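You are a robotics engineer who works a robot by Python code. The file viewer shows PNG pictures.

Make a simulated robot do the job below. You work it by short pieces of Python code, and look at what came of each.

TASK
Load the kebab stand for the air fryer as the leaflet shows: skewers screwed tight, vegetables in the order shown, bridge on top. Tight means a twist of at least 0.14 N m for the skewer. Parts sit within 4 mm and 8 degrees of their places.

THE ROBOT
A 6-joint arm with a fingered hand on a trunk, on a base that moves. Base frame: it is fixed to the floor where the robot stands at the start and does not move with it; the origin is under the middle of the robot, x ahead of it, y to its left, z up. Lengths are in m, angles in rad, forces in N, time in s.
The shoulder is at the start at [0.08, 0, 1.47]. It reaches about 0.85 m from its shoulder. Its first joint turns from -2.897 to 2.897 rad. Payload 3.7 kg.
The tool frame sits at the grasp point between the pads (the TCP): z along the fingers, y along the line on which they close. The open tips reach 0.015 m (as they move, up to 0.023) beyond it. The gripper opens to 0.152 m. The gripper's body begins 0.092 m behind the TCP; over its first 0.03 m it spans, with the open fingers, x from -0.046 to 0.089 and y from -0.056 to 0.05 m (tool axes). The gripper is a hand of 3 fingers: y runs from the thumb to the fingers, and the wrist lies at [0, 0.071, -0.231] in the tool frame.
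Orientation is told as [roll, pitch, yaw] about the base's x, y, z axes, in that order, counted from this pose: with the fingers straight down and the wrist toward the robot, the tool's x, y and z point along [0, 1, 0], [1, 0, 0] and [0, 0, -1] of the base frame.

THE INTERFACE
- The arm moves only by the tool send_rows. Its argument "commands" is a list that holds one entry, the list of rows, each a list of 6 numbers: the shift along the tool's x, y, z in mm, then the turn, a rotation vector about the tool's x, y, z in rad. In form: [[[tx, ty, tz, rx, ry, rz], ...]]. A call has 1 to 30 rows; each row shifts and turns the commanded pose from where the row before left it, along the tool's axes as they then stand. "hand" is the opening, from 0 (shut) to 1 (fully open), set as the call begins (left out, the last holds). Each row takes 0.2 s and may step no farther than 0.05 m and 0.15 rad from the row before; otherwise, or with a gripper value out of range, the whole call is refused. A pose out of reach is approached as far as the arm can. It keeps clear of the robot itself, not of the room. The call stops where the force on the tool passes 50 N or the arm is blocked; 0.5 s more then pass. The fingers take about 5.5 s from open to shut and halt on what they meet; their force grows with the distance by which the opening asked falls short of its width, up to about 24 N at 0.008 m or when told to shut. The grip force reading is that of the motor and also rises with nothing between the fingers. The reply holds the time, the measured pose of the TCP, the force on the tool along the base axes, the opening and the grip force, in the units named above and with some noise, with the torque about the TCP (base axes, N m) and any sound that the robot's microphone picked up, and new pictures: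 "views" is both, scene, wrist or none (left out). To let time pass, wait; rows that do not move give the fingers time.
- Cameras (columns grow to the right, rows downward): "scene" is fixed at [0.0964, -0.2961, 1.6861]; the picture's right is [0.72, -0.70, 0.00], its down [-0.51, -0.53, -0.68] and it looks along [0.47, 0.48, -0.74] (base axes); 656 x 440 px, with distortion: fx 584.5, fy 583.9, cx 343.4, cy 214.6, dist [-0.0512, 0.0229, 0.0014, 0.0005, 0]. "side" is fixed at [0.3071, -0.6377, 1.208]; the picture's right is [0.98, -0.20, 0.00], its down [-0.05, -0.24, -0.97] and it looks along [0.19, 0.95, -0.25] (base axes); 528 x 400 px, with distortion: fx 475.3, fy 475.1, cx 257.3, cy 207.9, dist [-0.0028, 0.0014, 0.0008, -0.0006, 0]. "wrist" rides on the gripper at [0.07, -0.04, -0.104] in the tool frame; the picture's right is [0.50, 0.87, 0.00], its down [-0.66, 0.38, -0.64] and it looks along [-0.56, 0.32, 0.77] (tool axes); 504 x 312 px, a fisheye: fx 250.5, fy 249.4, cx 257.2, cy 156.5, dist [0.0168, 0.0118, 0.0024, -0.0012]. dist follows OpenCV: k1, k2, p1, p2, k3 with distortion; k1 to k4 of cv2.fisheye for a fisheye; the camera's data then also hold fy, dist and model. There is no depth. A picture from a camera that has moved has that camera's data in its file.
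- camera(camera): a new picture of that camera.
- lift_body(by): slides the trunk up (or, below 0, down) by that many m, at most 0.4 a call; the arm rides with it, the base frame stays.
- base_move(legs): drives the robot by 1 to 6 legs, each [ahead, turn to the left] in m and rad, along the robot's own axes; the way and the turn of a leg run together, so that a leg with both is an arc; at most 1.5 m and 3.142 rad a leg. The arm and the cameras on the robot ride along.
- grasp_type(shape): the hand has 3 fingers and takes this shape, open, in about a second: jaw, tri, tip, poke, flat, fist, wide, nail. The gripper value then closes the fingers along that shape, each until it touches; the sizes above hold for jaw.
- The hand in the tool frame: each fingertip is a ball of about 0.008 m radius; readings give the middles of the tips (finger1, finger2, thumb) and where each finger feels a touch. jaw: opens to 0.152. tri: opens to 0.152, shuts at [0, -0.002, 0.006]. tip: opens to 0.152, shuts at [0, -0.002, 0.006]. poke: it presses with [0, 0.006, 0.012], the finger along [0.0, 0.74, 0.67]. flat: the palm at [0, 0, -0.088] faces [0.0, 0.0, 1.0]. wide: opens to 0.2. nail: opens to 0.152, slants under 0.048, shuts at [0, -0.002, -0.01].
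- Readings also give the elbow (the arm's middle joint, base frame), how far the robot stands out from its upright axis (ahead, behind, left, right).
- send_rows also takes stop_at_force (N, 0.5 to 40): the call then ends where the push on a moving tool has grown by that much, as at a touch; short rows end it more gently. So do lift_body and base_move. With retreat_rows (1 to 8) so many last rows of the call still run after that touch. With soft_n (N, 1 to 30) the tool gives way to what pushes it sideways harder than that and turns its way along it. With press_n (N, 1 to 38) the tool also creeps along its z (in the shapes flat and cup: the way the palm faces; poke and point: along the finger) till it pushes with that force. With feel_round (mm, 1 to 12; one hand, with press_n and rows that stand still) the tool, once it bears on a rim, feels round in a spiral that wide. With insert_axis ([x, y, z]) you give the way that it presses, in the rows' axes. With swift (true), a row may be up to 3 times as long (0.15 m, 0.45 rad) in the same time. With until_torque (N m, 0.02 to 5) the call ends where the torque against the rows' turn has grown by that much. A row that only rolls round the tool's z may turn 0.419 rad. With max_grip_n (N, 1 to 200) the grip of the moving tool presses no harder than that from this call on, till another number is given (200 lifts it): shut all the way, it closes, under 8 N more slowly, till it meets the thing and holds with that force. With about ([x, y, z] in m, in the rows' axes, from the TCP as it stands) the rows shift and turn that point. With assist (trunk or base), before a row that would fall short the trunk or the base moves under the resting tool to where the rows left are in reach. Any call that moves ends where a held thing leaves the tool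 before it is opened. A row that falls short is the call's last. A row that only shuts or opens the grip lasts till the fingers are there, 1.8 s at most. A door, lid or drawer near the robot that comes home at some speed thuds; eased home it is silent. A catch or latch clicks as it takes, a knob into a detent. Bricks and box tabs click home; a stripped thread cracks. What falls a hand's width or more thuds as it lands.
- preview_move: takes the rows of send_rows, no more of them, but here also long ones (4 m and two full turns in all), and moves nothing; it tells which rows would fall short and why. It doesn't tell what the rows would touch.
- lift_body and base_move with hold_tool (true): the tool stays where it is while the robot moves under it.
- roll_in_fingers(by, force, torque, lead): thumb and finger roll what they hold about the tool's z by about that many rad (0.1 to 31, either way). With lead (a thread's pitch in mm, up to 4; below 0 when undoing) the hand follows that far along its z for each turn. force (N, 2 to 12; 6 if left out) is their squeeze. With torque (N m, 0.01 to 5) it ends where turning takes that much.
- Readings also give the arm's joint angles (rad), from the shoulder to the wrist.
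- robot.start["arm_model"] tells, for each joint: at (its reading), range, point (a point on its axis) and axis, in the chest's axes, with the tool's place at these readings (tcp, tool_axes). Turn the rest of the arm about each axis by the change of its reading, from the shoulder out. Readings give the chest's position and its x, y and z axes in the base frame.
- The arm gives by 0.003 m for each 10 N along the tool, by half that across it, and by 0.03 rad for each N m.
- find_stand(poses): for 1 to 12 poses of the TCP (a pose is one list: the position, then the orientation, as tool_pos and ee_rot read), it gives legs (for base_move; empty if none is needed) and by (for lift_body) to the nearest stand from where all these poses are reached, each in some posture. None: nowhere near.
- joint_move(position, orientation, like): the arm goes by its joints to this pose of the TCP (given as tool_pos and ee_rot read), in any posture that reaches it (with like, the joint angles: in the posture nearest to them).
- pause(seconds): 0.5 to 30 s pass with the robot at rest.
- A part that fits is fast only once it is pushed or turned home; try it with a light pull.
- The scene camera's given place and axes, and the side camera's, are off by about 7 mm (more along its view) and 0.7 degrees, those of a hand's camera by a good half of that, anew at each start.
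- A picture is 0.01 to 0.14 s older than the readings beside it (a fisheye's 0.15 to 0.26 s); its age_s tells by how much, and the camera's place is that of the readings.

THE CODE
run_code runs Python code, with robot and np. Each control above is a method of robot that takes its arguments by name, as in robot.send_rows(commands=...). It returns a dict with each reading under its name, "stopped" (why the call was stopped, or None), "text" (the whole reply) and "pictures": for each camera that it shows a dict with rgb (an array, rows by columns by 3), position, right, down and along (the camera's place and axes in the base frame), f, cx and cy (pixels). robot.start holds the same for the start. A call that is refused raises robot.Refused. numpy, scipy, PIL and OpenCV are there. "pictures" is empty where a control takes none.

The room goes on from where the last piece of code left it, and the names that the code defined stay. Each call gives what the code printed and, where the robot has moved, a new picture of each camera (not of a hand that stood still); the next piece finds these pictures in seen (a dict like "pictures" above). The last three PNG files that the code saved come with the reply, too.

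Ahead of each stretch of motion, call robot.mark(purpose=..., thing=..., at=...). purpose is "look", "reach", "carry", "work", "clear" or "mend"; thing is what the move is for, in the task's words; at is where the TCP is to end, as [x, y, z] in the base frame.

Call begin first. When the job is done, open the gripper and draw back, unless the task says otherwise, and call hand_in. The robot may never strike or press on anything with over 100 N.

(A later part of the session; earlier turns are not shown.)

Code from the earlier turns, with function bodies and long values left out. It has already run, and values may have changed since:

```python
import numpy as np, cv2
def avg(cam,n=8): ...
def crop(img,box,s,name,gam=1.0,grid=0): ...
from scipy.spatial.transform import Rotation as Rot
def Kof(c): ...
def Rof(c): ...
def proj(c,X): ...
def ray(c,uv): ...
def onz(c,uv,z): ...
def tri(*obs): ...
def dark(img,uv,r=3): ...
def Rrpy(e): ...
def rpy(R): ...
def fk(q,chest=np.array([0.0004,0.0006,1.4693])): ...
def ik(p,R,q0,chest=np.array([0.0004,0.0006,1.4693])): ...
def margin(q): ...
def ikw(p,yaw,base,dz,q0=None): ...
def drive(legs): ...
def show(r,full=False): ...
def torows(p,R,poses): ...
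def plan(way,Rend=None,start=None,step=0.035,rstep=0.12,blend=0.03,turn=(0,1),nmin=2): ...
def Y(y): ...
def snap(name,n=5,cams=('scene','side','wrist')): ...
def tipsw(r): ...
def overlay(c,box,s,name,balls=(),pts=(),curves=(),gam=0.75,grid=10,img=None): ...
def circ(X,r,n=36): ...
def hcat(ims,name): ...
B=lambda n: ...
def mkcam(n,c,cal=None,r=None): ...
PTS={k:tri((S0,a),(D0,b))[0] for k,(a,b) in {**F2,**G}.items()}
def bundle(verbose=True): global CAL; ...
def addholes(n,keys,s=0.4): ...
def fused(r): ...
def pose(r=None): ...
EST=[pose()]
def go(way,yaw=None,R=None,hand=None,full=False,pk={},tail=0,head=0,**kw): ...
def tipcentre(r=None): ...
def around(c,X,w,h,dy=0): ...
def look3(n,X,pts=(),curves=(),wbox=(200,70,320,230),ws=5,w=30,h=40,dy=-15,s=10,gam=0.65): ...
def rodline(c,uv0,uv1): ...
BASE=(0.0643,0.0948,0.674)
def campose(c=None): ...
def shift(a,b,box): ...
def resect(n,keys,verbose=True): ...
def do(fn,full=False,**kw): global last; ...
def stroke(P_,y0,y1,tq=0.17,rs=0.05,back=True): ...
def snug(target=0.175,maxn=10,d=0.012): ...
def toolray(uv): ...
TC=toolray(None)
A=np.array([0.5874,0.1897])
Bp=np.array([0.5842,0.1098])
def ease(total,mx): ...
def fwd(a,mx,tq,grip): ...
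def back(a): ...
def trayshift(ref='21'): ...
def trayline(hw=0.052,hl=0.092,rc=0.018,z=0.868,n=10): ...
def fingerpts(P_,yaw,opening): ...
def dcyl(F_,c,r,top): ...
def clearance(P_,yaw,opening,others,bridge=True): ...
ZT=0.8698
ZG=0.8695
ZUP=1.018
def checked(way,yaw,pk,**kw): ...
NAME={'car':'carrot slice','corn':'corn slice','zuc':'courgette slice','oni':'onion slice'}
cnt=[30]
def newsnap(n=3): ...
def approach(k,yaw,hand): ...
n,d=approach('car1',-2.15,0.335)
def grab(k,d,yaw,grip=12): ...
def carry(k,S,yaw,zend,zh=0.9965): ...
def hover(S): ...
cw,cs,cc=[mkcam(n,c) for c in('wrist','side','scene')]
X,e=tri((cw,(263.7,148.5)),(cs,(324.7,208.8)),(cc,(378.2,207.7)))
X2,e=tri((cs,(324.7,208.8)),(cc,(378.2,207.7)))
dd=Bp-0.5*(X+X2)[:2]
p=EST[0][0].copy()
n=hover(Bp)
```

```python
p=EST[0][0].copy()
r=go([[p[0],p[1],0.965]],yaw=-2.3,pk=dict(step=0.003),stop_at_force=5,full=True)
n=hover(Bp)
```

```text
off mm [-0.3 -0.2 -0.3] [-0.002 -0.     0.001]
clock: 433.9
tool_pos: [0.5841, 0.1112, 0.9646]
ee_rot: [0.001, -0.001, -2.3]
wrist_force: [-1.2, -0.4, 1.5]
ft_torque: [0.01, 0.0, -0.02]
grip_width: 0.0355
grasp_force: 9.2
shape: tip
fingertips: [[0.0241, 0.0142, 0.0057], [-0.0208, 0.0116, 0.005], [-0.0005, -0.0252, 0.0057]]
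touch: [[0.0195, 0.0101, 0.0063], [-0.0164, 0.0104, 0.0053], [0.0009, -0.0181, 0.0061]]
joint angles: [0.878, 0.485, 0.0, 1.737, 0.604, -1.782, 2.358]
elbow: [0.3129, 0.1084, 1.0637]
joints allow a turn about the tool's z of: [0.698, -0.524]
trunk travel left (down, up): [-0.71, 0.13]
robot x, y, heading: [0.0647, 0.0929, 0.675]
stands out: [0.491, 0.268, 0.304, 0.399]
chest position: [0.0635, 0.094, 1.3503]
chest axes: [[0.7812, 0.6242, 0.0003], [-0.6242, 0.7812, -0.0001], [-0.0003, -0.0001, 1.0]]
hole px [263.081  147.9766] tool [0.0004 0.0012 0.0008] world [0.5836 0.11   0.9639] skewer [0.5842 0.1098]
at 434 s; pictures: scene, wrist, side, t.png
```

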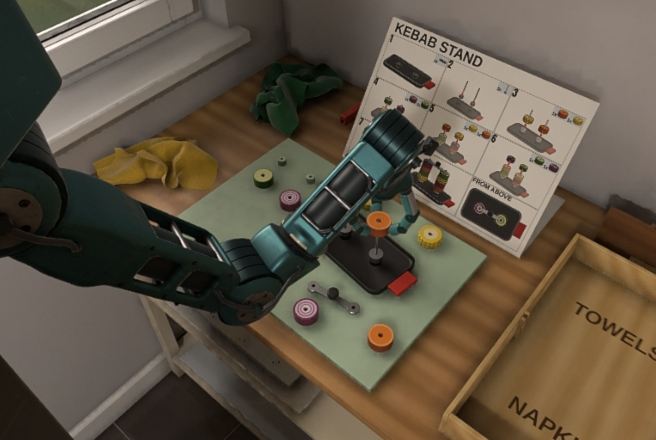

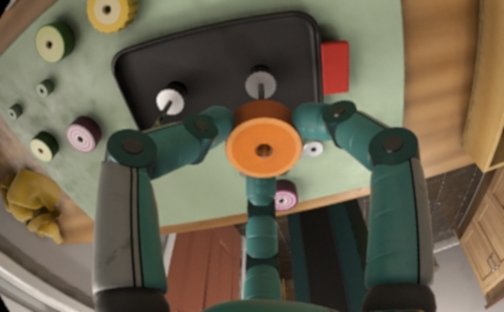

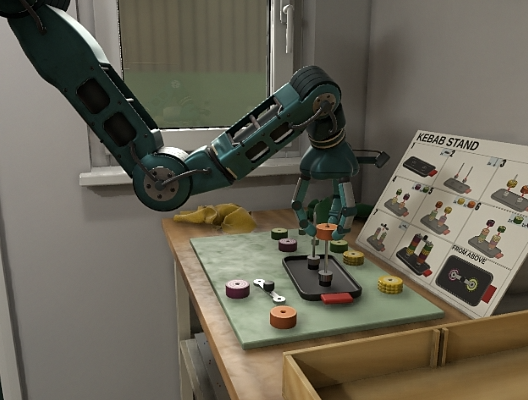

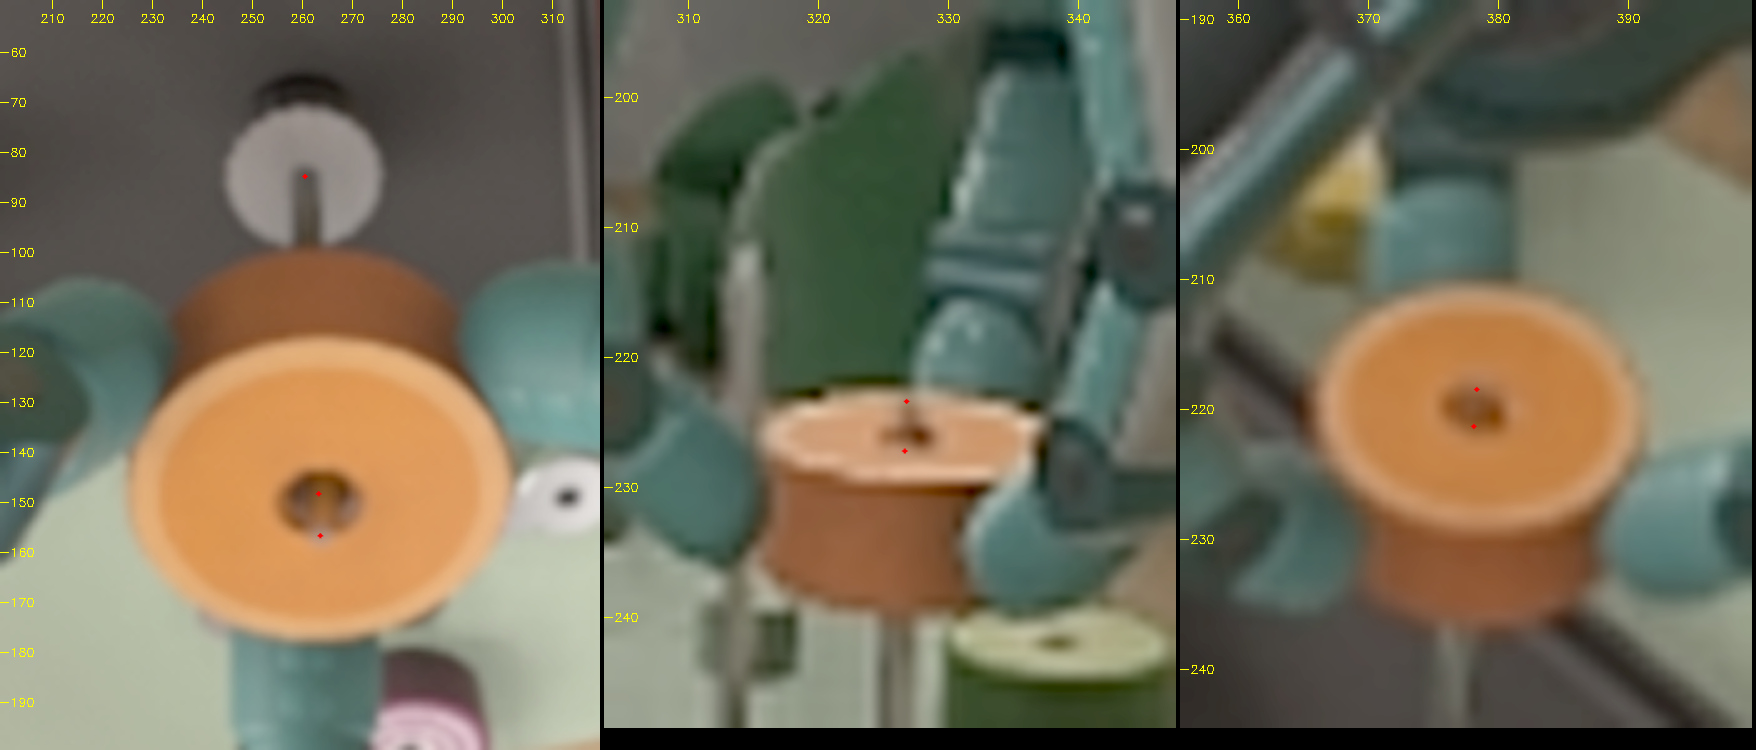

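```python
p=EST[0][0].copy()
r=go([[p[0]-0.0002,p[1],0.894]],yaw=-2.3,pk=dict(step=0.005),stop_at_force=6,full=True)
n=newsnap(); print(trayshift())
look3(n,[Bp[0],Bp[1],0.89],wbox=(200,70,320,220),dy=0,h=28,w=22,s=13)
```

```text
off mm [0.2 0.2 0. ] [-0.002 -0.003  0.002]
clock: 438.1
tool_pos: [0.5841, 0.1121, 0.8981]
ee_rot: [0.003, 0.0, -2.298]
wrist_force: [-0.7, 0.3, 0.9]
ft_torque: [0.05, 0.0, 0.02]
grip_width: 0.0355
grasp_force: 11.7
shape: tip
fingertips: [[0.0233, 0.0138, 0.0051], [-0.0208, 0.0116, 0.005], [0.0003, -0.0241, 0.006]]
touch: [[0.0202, 0.0098, 0.0046], [-0.0159, 0.0094, 0.0064], [0.0009, -0.0186, 0.0058]]
joint angles: [0.88, 0.407, 0.0, 1.599, 0.59, -1.6, 2.234]
elbow: [0.2889, 0.1116, 1.0468]
joints allow a turn about the tool's z of: [0.698, -0.698]
trunk travel left (down, up): [-0.71, 0.13]
robot x, y, heading: [0.0647, 0.0929, 0.675]
stands out: [0.49, 0.268, 0.304, 0.399]
chest position: [0.0634, 0.0943, 1.3503]
chest axes: [[0.7812, 0.6243, 0.0002], [-0.6243, 0.7812, -0.0003], [-0.0003, 0.0001, 1.0]]
stopped in row 17: the force on the tool changed by as much as was asked; the commanded pose now lies on the row's line, as far along as the tool got
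[-0.2 -0. ]
at 438 s; pictures: scene, wrist, side, t.png
```

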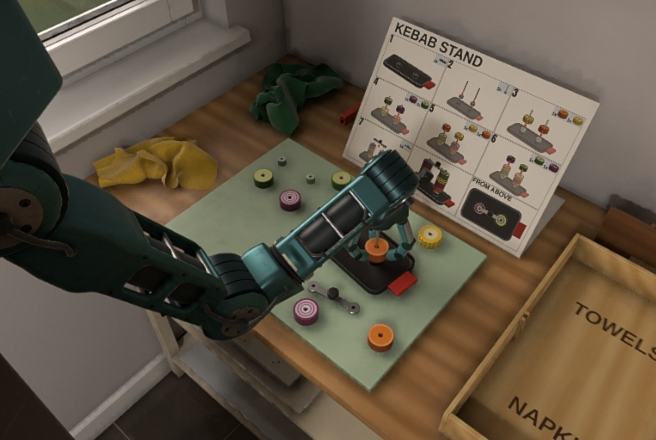

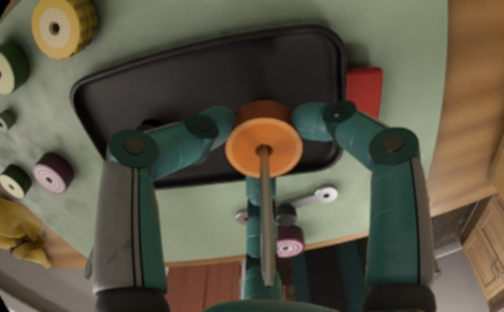

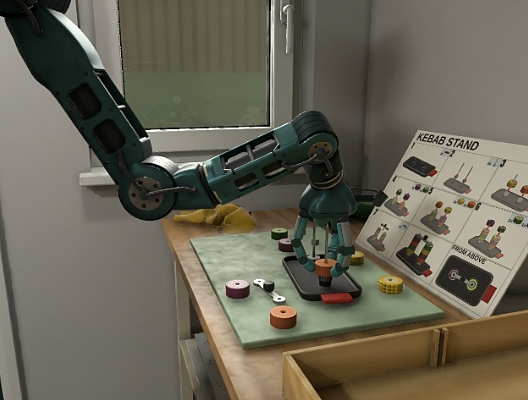

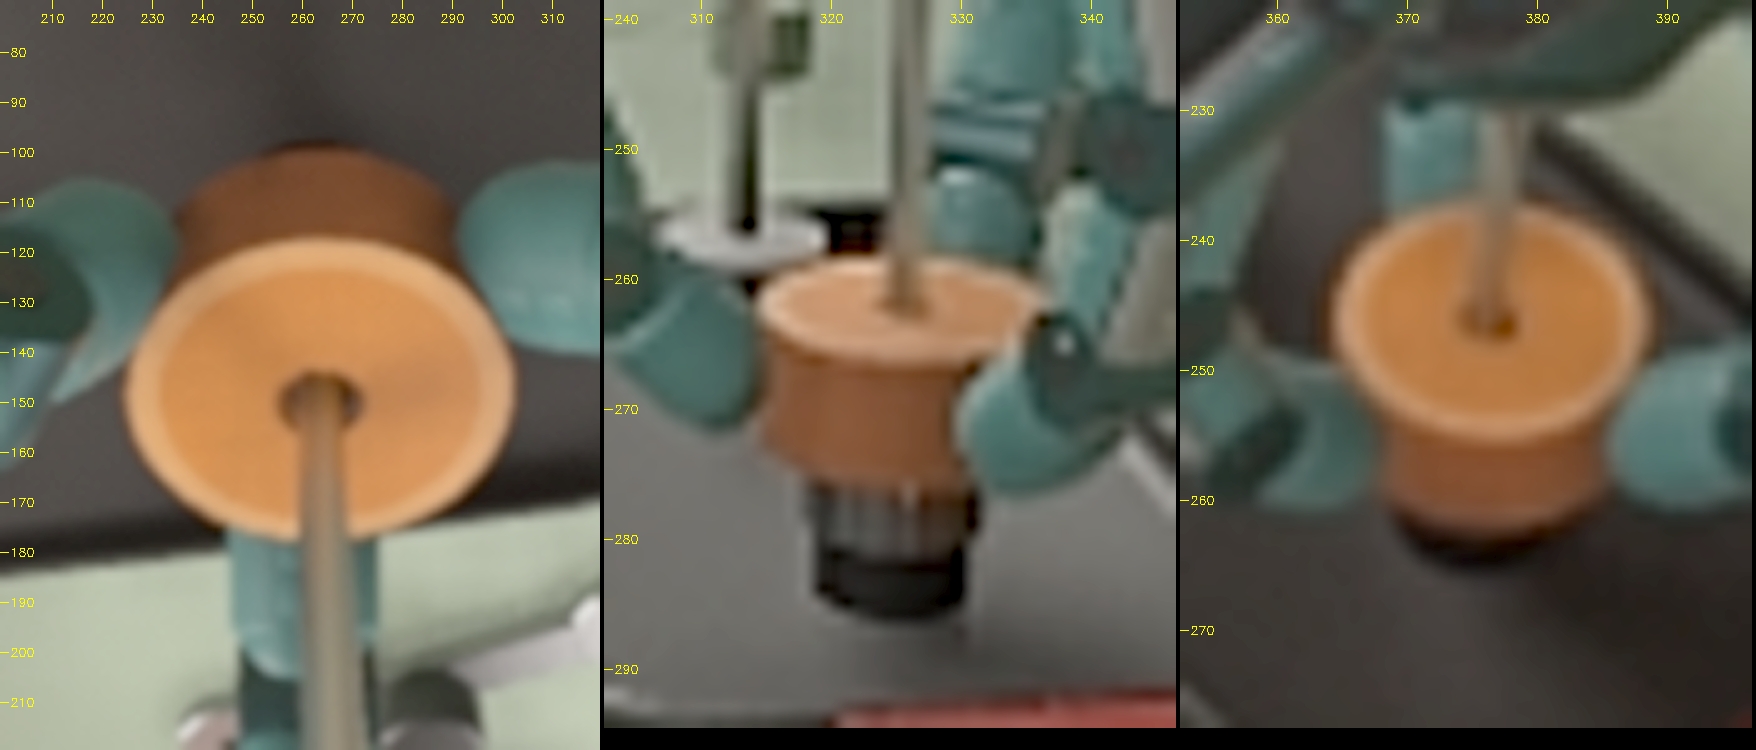

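```python
def release(k,hand=0.335):
    p=EST[0][0]; robot.mark(purpose='clear',thing=NAME[k[:-1]],at=[float(p[0]),float(p[1]),0.99])
    r=do('send_rows',commands=[[[0.]*6]],hand=hand); assert r['grip_width']>0.045
release('car1',0.345)
n,d=approach('corn1',-2.75,None)
look3(n,PTS['corn1'],curves=[circ(PTS['corn1'],0.021)],pts=[PTS['corn1']],wbox=(170,70,350,230),ws=4)
```

```text
off mm [-0.9 -0.5 -2. ] [-0.001  0.     0.001]
t 439.3 stop None pos [0.5827, 0.1111, 0.8958] rot [0.001, -0.001, -2.3] F [-0.5, 0.2, 0.3] T [0.01, 0.0, 0.0] w 0.0524 g 0.1
   off mm [ 0.1  0.6 -0.4] [-0.001  0.002  0.001]
t 442.3 stop None pos [0.6827, 0.2184, 0.8923] rot [0.002, -0.002, -2.75] F [-0.8, 0.4, -0.5] T [0.02, 0.01, -0.03] w 0.0525 g 0.0
hole px [261.8012 125.3242] pred [260.7252 125.4761] in tool [-0.      0.0012  0.0238] world offset [-0.0009  0.0002 -0.0238]
at 442 s; pictures: scene, wrist, side, t.png
```

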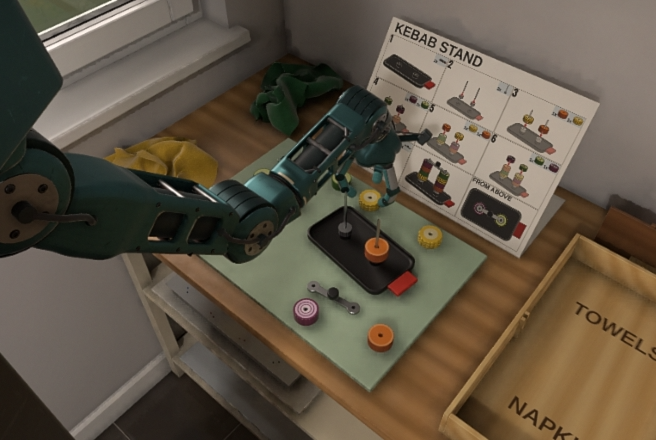

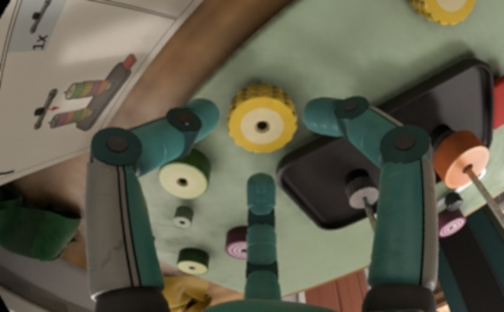

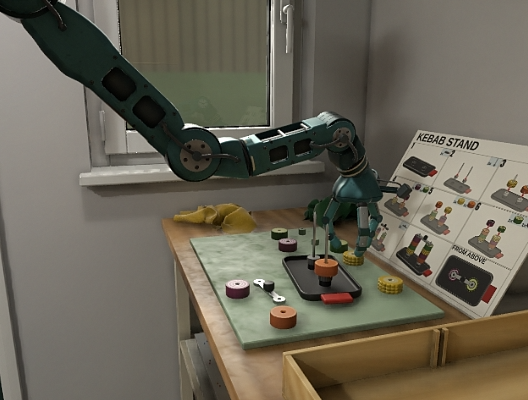

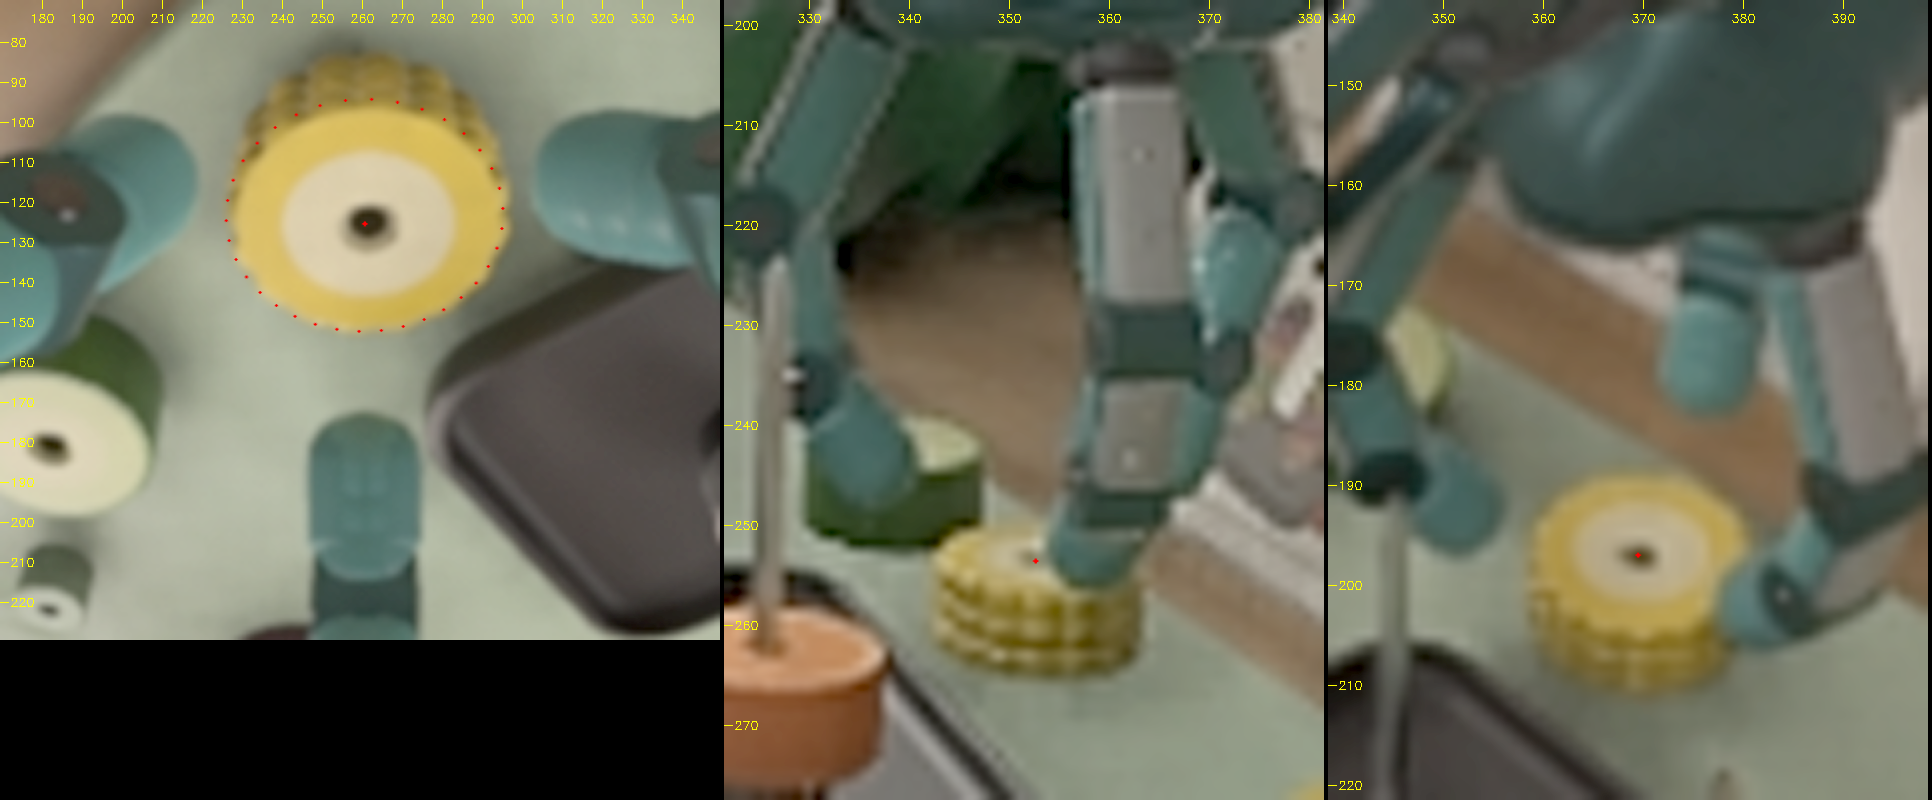

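```python
def holetool(img=None):
    if img is None: img=avg('wrist',2)['rgb']
    u=dark(img,(261.5,147),11); return onz(TC,u+[0.2,0.5],-0.0008),u
def carry(k,S,yaw,zend,zh=0.9965,bias=(0,0),way0=None,turn=(0.25,0.9)):
    robot.mark(purpose='carry',thing=NAME[k[:-1]],at=[float(S[0]),float(S[1]),zend])
    t,u=holetool(); print('held at',u,t); assert np.linalg.norm(t[:2])<0.005
    p=EST[0][0].copy(); T_=S-(Y(yaw)@t)[:2]+bias
    checked((way0 or [[p[0],p[1],ZUP]])+[[T_[0],T_[1],ZUP],[T_[0],T_[1],zh]],yaw,dict(step=0.03,blend=[0.035]*len(way0 or [0])+[0.015],turn=turn),tail=2)
    return hover(S)
def hover(S):
    global HD
    n=newsnap(4); pm,Rm=pose(); cw,cs,cc=[mkcam(n,c) for c in('wrist','side','scene')]
    t,u=holetool(cw['rgb']); X=pm+Rm@t
    us=dark(cs['rgb'],proj(cs,X+[0,0,0.001])[0],3); uc=dark(cc['rgb'],proj(cc,X+[0,0,0.001])[0],3); X2,e=tri((cs,us+[0.2,0]),(cc,uc+[0.3,-0.3]))
    print('hole px',u,'by readings',X,'by room cameras',X2,e,'skewer',S)
    ok=np.linalg.norm((X2-X)[:2])<0.0025 and abs(X2[2]-X[2]-0.001)<0.002
    HD=S-(0.5*(X+X2)[:2] if ok else X[:2]); print('correction mm',HD*1000,'both' if ok else 'readings only')
    look3(n,[S[0],S[1],0.975],pts=[[S[0],S[1],z] for z in(0.972,pm[2]+0.0015)],wbox=(200,50,320,200),ws=5,dy=0,h=28,w=22,s=13)
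    return n
grab('corn1',d,-2.75)
n=carry('corn1',A,-2.2,0.898,bias=(0.001,0))
```

```text
off mm [ 1.5 -0.3  0.6] [-0.001  0.    -0.001]
t 444.2 stop None pos [0.6845, 0.2182, 0.8704] rot [0.002, 0.0, -2.751] F [1.3, 1.3, 1.1] T [0.03, 0.03, -0.07] w 0.0524 g 0.1
   off mm [ 0.2 -0.5 -0.6] [-0.001  0.001  0.002]
t 446.3 stop None pos [0.684, 0.2171, 0.8695] rot [0.002, 0.0, -2.75] F [0.7, -0.6, 0.0] T [-0.01, -0.05, 0.01] w 0.0391 g 11.1
(array([0.0013, 0.0012]), np.float64(0.02673931824496372), np.float64(0.005566666666666667)) [[0.0193, 0.0122, 0.0059], [-0.0186, 0.0109, 0.006], [0.0002, -0.0209, 0.0059]]
held at [261.999  150.7224] [-0.0006  0.0013 -0.0008]
   off mm [-1.1 -0.9 -0.5] [-0.001 -0.001 -0.005]
t 449.1 stop None pos [0.589, 0.1893, 0.9956] rot [0.001, -0.001, -2.206] F [0.0, -0.7, -0.1] T [0.03, -0.02, -0.01] w 0.0392 g 12.1
hole px [260.9078 151.0195] by readings [0.5871 0.1895 0.9968] by room cameras [0.5927 0.1957 0.9901] [array([ 1.13, -0.63]), array([-1.06,  1.02])] skewer [0.5874 0.1897]
correction mm [0.2643 0.2497] readings only
at 449 s; pictures: scene, wrist, side, t.png
```

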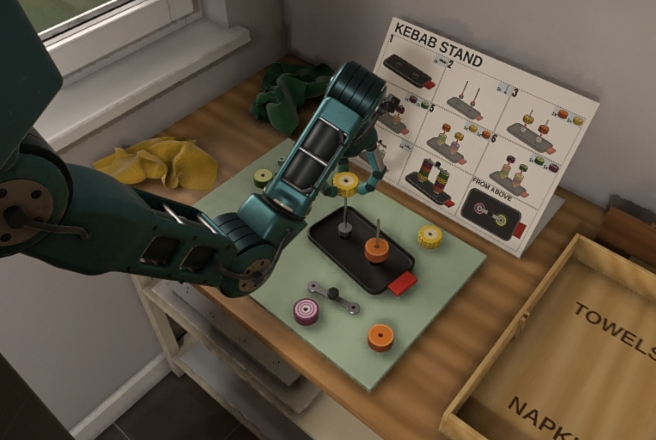

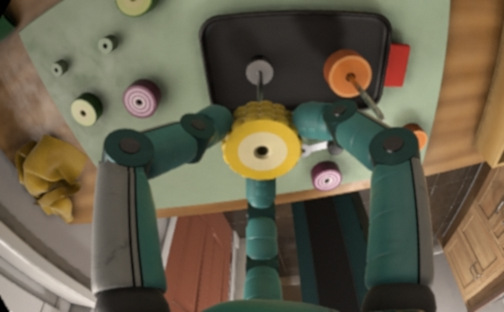

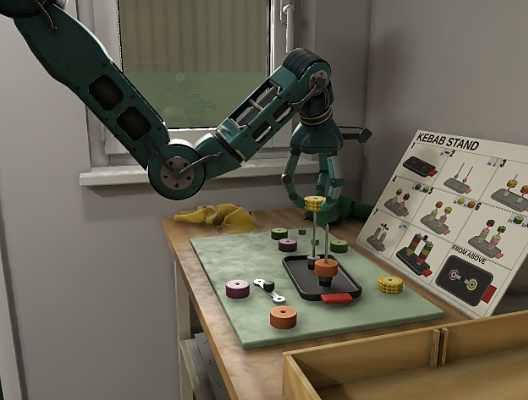

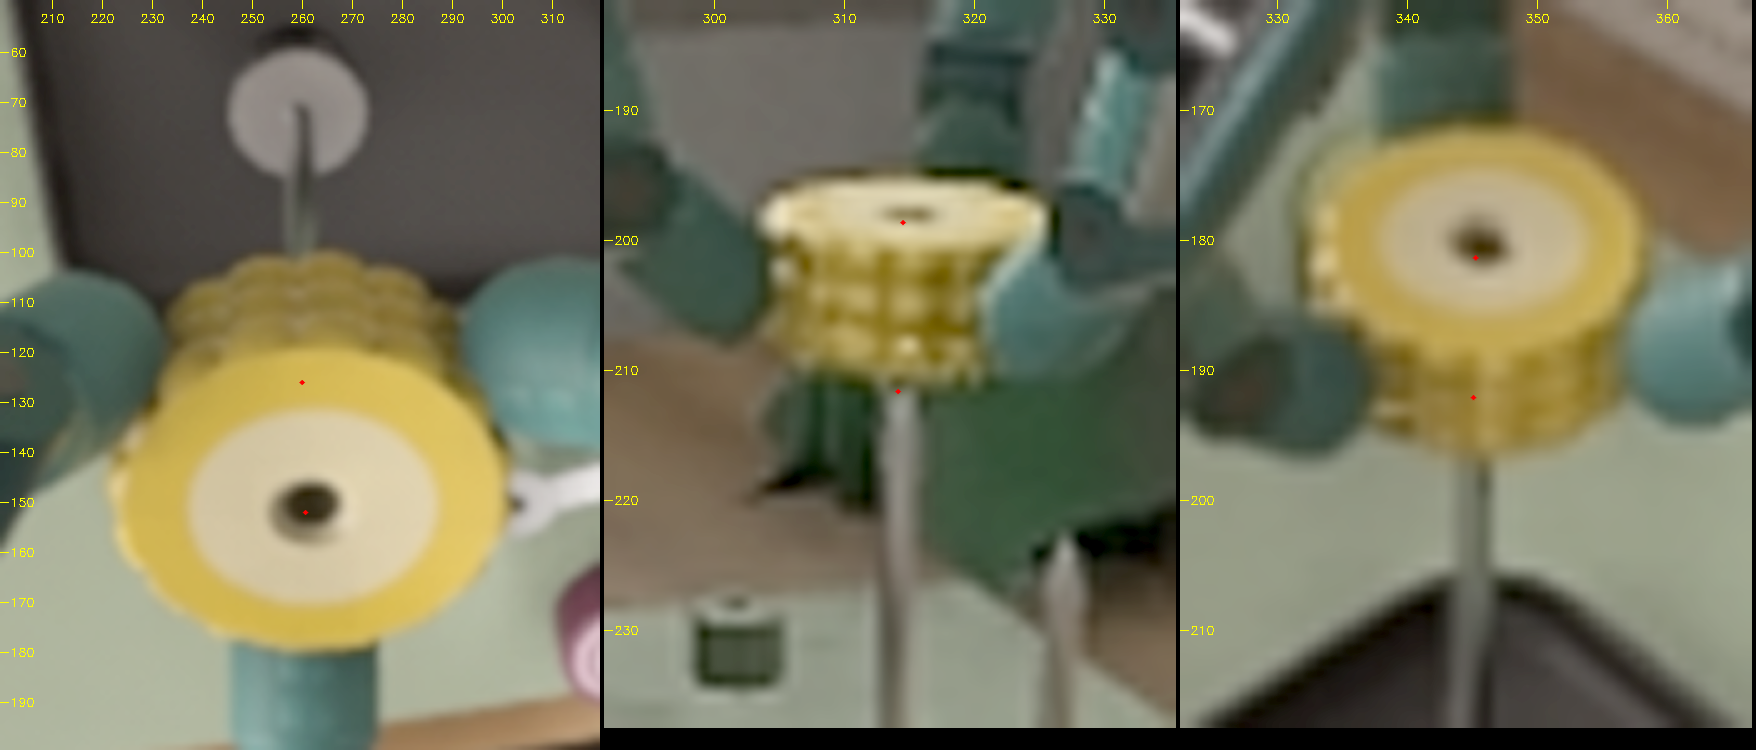

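```python
def thread(S,yaw,zseat,corr=(0,0)):
    p,R=EST[0]; x,y=p[0]+corr[0],p[1]+corr[1]; Rg=Y(yaw)
    zs=[p[2]-0.0015,p[2]-0.0035,p[2]-0.006]
    while zs[-1]>0.980: zs.append(zs[-1]-0.003)
    while zs[-1]>zseat+0.007: zs.append(zs[-1]-0.005)
    while zs[-1]>zseat-0.004: zs.append(zs[-1]-0.0025)
    poses=[(np.array([p[0]+corr[0]*f,p[1]+corr[1]*f,z]),Rg) for z,f in zip(zs,[0.55]+[1]*40)]
    r=do('send_rows',commands=[torows(p,R,poses[:30])],stop_at_force=6)
    z=pose()[0][2]; print('end z',z,'expected',zseat,'tray',trayshift())
    assert r['stopped'] and abs(z-zseat)<0.0025,r['text']
def lookpick(n,k): look3(n,PTS[k],curves=[circ(PTS[k],0.02)],pts=[PTS[k]],wbox=(170,70,350,230),ws=4)
thread(A,-2.2,0.8975,(-0.0003,0))
release('corn1',0.345)
n,d=approach('zuc2',-2.25,None); lookpick(n,'zuc2')
```

```text
off mm [-1.5  1.2 -0.1] [-0.001  0.    -0.006]
t 455.1 stop stopped in row 26: the force on the tool changed by as much as was asked; the commanded pose now lies on the row's line, as far along as the tool got pos [0.5875, 0.1915, 0.897] rot [0.001, -0.001, -2.206] F [-2.0, -1.3, 1.3] T [0.01, 0.02, 0.01] w 0.0392 g 12.6
end z 0.8967238573021024 expected 0.8975 tray [-0.06 -0.11]
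   off mm [ 0.8  0.2 -0.7] [-0.001 -0.001 -0.004]
t 456.4 stop None pos [0.5892, 0.191, 0.896] rot [0.001, -0.001, -2.206] F [0.1, 0.5, 0.3] T [-0.01, -0.01, 0.02] w 0.0534 g 0.2
   off mm [-0.6 -1.1  0.5] [ 0.005 -0.004  0.006]
t 459.5 stop None pos [0.6801, 0.2932, 0.8935] rot [0.0, 0.007, -2.244] F [0.0, -1.5, -0.7] T [-0.03, 0.01, 0.0] w 0.0536 g 0.0
hole px [259.1132 124.6265] pred [257.8496 124.456 ] in tool [-0.0008 -0.0002  0.0247] world offset [-0.0005  0.0015 -0.0247]
at 460 s; pictures: scene, wrist, side, t.png
```

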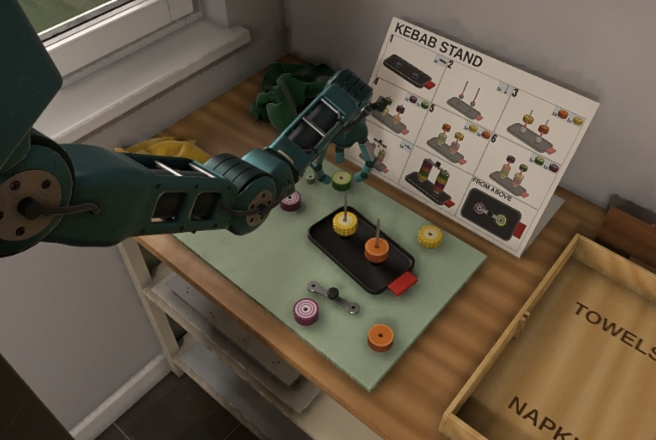

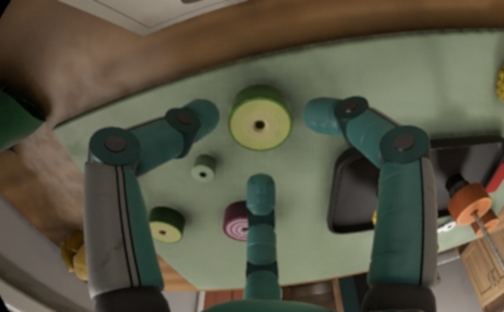

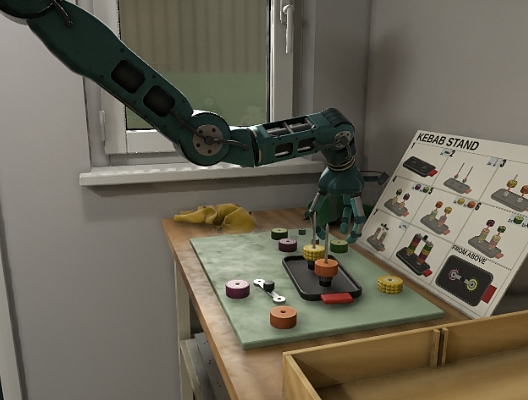

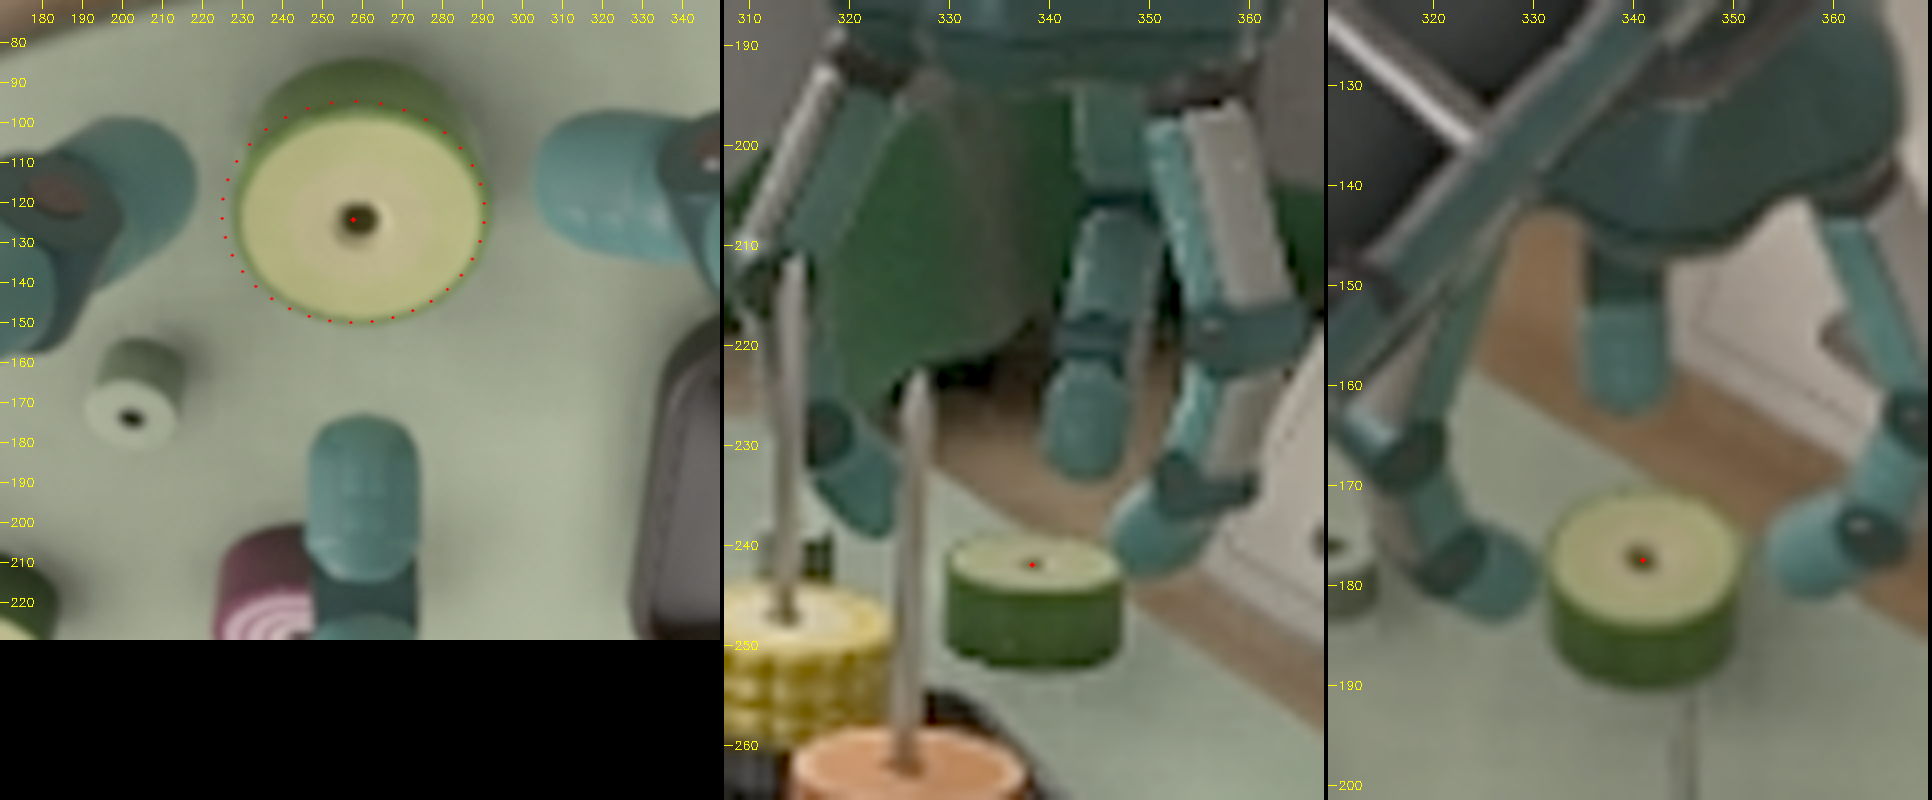

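```python
grab('zuc2',d,-2.25)
n=carry('zuc2',A,-2.2,0.9155,bias=(0.0006,0))
```

```text
off mm [ 0.1 -0.2 -0.1] [ 0.005 -0.003 -0.001]
t 461.2 stop None pos [0.6802, 0.294, 0.8691] rot [-0.002, 0.005, -2.251] F [1.2, 0.9, 0.2] T [0.02, -0.01, 0.03] w 0.0536 g 0.0
   off mm [-0.1 -0.1 -0.7] [ 0.004 -0.001 -0.   ]
t 463.2 stop None pos [0.6802, 0.2938, 0.8686] rot [-0.002, 0.005, -2.251] F [-0.6, -0.1, -0.7] T [-0.01, -0.03, -0.02] w 0.0375 g 12.0
(array([ 0.0017, -0.0007]), np.float64(0.02527898751987395), np.float64(0.005)) [[0.0178, 0.0089, 0.0055], [-0.0152, 0.009, 0.005], [0.0017, -0.0209, 0.0054]]
held at [260.1956 149.07  ] [-0.0001 -0.0001 -0.0008]
   off mm [ 1.  -0.6  0.4] [ 0.001  0.005 -0.002]
t 466.1 stop None pos [0.5895, 0.1891, 0.9967] rot [-0.004, -0.001, -2.201] F [-0.9, 0.8, -0.6] T [0.01, 0.02, -0.03] w 0.0375 g 12.4
hole px [259.6785 149.0857] by readings [0.589  0.1894 0.9977] by room cameras [0.5982 0.1978 0.9898] [array([ 0.06, -0.03]), array([-0.06,  0.05])] skewer [0.5874 0.1897]
correction mm [-1.5983  0.3239] readings only
at 466 s; pictures: scene, wrist, side, t.png
```

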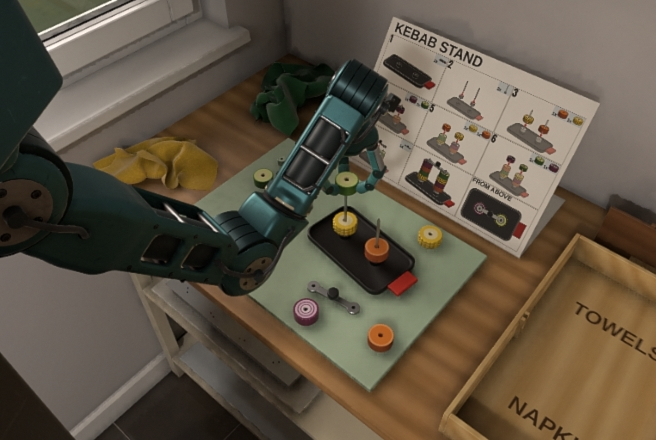

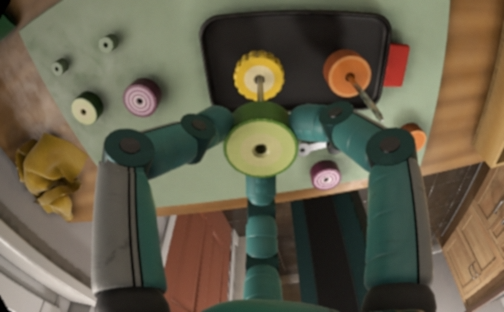

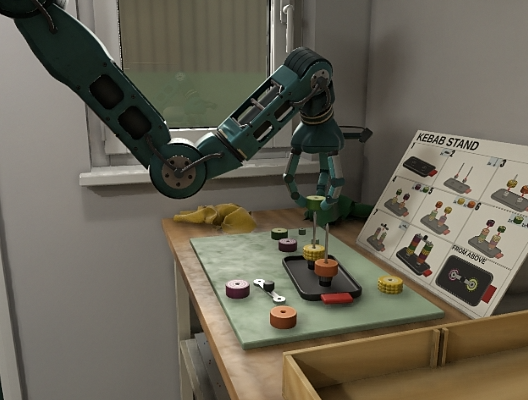

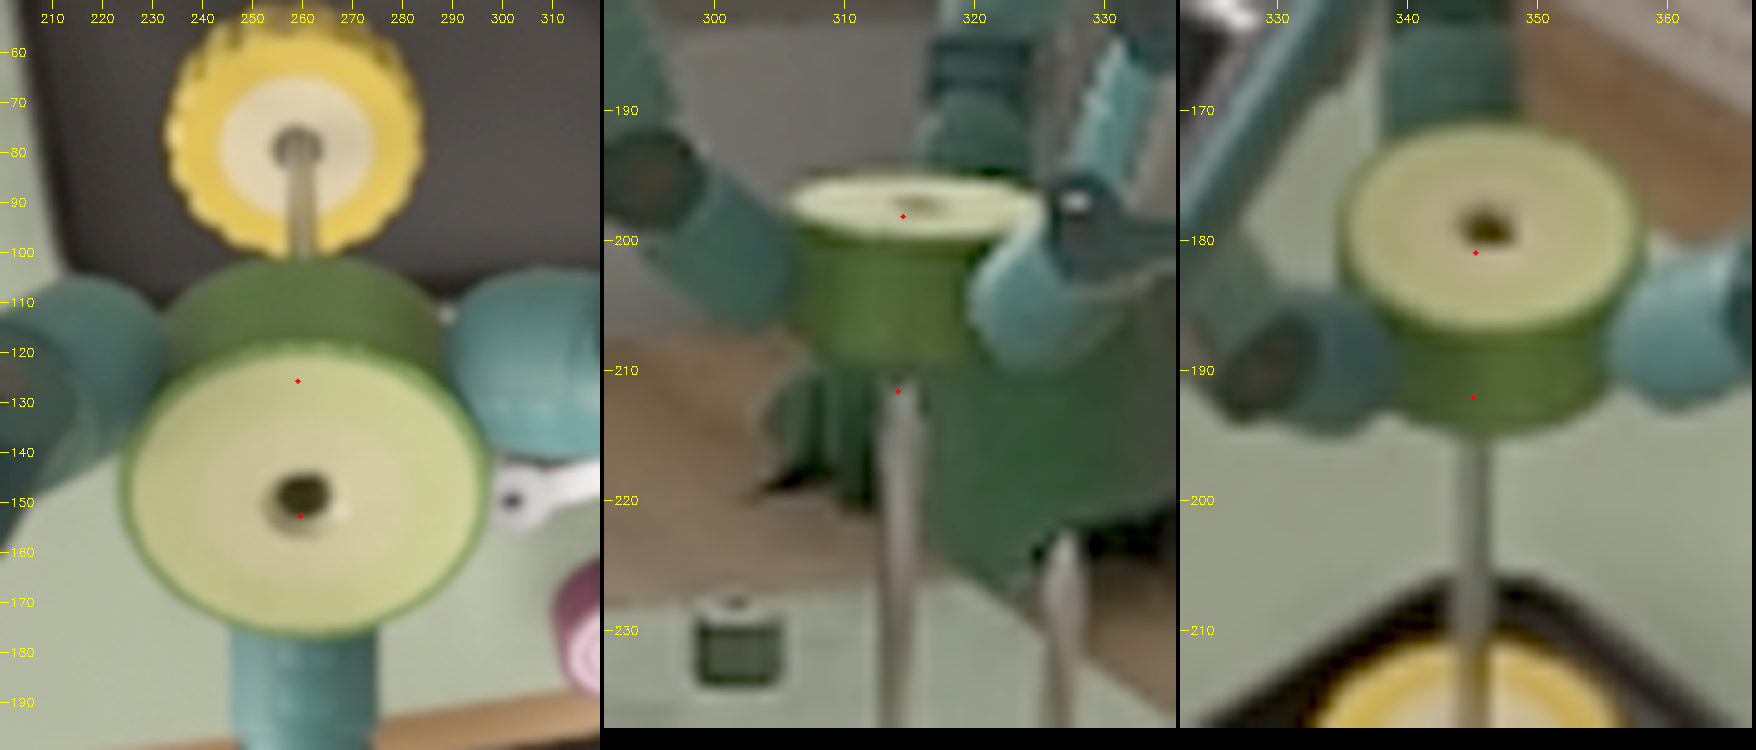

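```python
thread(A,-2.2,0.9148,(-0.0017,0.0002))
release('zuc2',0.345)
left=['oni1','corn2','car2','oni2','zuc1']; STACK={'A':0.917,'B':0.899}
def pathcheck(way,yaw,pk,opening,others,held=False,start=None,bridge=True):
    p,R=start or EST[0]; rows=plan(way,Y(yaw),start=(p,R),**pk); worst={}; q6=0
    for row in rows:
        for j in range(3):
            p=p+R@np.array(row[:3])/3000; R=R@Rot.from_rotvec(np.array(row[3:])/3).as_matrix(); y_=rpy(R)[2]
            F_=fingerpts(p,y_,opening); a=y_+np.radians(120); F_=np.vstack([F_,[[p[0]+r*np.cos(a),p[1]+r*np.sin(a),p[2]+0.097] for r in np.arange(0,0.1,0.01)]])
            d={k:dcyl(F_,PTS[k],0.021,0.870) for k in others}
            for nm,S in(('A',A),('B',Bp)):
                d['rod'+nm]=dcyl(F_,S,0.002,0.973); d['st'+nm]=dcyl(F_,S,0.021,STACK[nm])
                if held and np.linalg.norm(p[:2]-S)>0.004: d['held'+nm]=max(np.linalg.norm(p[:2]-S)-0.023,p[2]-0.018-0.973)
            if bridge: d['knob']=dcyl(F_,(PTS['brA']+PTS['brB'])/2,0.01,0.873)
            for k,x in d.items(): worst[k]=min(worst.get(k,9),x)
        q,e=ikw(p,y_,BASE,-0.1194); q6=min(q6,q[5]-e*10)
    print(len(rows),'rows; q6',round(q6,3),{k:round(x*1000) for k,x in worst.items() if x<0.03})
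p=EST[0][0].copy(); X=PTS['oni2']
way=[[p[0],p[1],1.008],[0.525,0.165,1.0],[X[0],X[1],0.915],[X[0],X[1],0.893]]; pk=dict(step=0.03,blend=[0.025,0.03,0.02],turn=(0.2,0.8))
pathcheck(way,-2.17,pk,0.053,left); print(robot.preview_move(commands=[plan(way,Y(-2.17),start=EST[0],**pk)])['text'])
way2=[[X[0],X[1],0.905],[0.53,0.112,1.012],[Bp[0],Bp[1],1.012],[Bp[0],Bp[1],0.9965]]; pk2=dict(step=0.03,blend=[0.02,0.03,0.012],turn=(0.05,0.5))
pathcheck(way2,-2.3,pk2,0.04,['car2'],True,start=(np.array([X[0],X[1],ZG]),Y(-2.17)))
```

```text
off mm [0.9 0.2 0.1] [ 0.001  0.004 -0.001]
t 471.1 stop stopped in row 22: the force on the tool changed by as much as was asked; the commanded pose now lies on the row's line, as far along as the tool got pos [0.5879, 0.1902, 0.9165] rot [-0.004, -0.001, -2.201] F [-0.5, -0.4, 0.0] T [0.01, -0.01, -0.03] w 0.037 g 11.9
end z 0.9164567716973689 expected 0.9148 tray [-0.01 -0.15]
   off mm [ 0.7  1.4 -0.1] [-0.     0.004 -0.001]
t 472.2 stop None pos [0.588, 0.1912, 0.9168] rot [-0.004, -0.003, -2.201] F [-0.5, -0.2, 0.1] T [0.03, -0.03, -0.01] w 0.0525 g 0.0
13 rows; q6 -1.971 {'oni2': 13, 'rodA': 21, 'stA': 5, 'rodB': 26, 'stB': 24}
every row is in reach
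fingertips at the last pose, as now bent (base frame): [[0.441, 0.085, 0.886], [0.392, 0.118, 0.886], [0.445, 0.144, 0.886]]
11 rows; q6 -1.989 {'rodB': 23, 'heldB': 17, 'knob': 28}
at 472 s; pictures: scene, wrist, side
```

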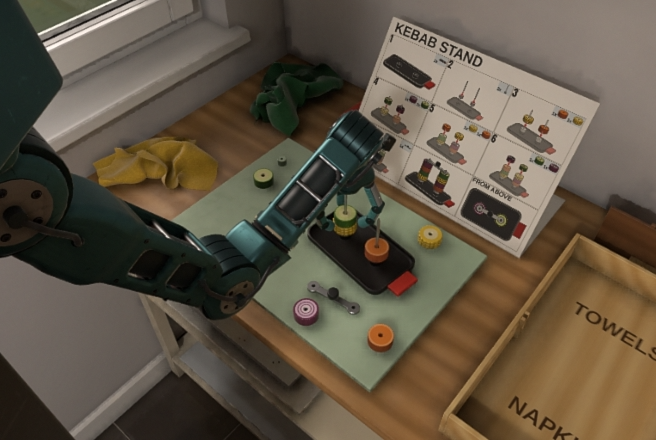

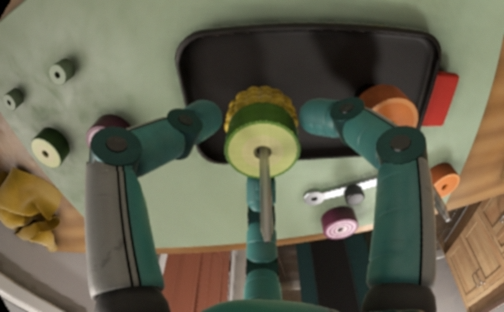

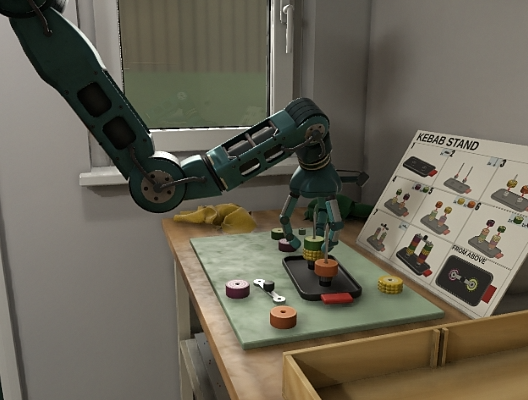

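```python
def measure(k):
    n=newsnap(); c=mkcam(n,'wrist'); uv=proj(c,PTS[k])[0]; u=dark(c['rgb'],uv,7)
    pm,Rm=pose(); t=onz(TC,u,pm[2]-ZT+0.001); d=Rm@(t-[0.0005,0.0005,0])
    print('hole px',u,'pred',uv,'in tool',t,'world offset',d); return n,d
robot.mark(purpose='reach',thing='onion slice',at=[float(X[0]),float(X[1]),ZG])
checked(way,-2.17,dict(pk,step=0.026),tail=1)
n,d=measure('oni2'); lookpick(n,'oni2')
```

```text
off mm [-1.   0.1 -0.5] [-0.004 -0.006  0.003]
t 475.6 stop None pos [0.4241, 0.1171, 0.8925] rot [0.007, 0.0, -2.167] F [-0.7, -0.1, -0.5] T [-0.03, 0.0, 0.0] w 0.0519 g 0.0
hole px [260.1417 125.7429] pred [260.0963 124.3532] in tool [-0.0007  0.0004  0.0237] world offset [-0.0008  0.0006 -0.0237]
at 476 s; pictures: scene, wrist, side, t.png
```

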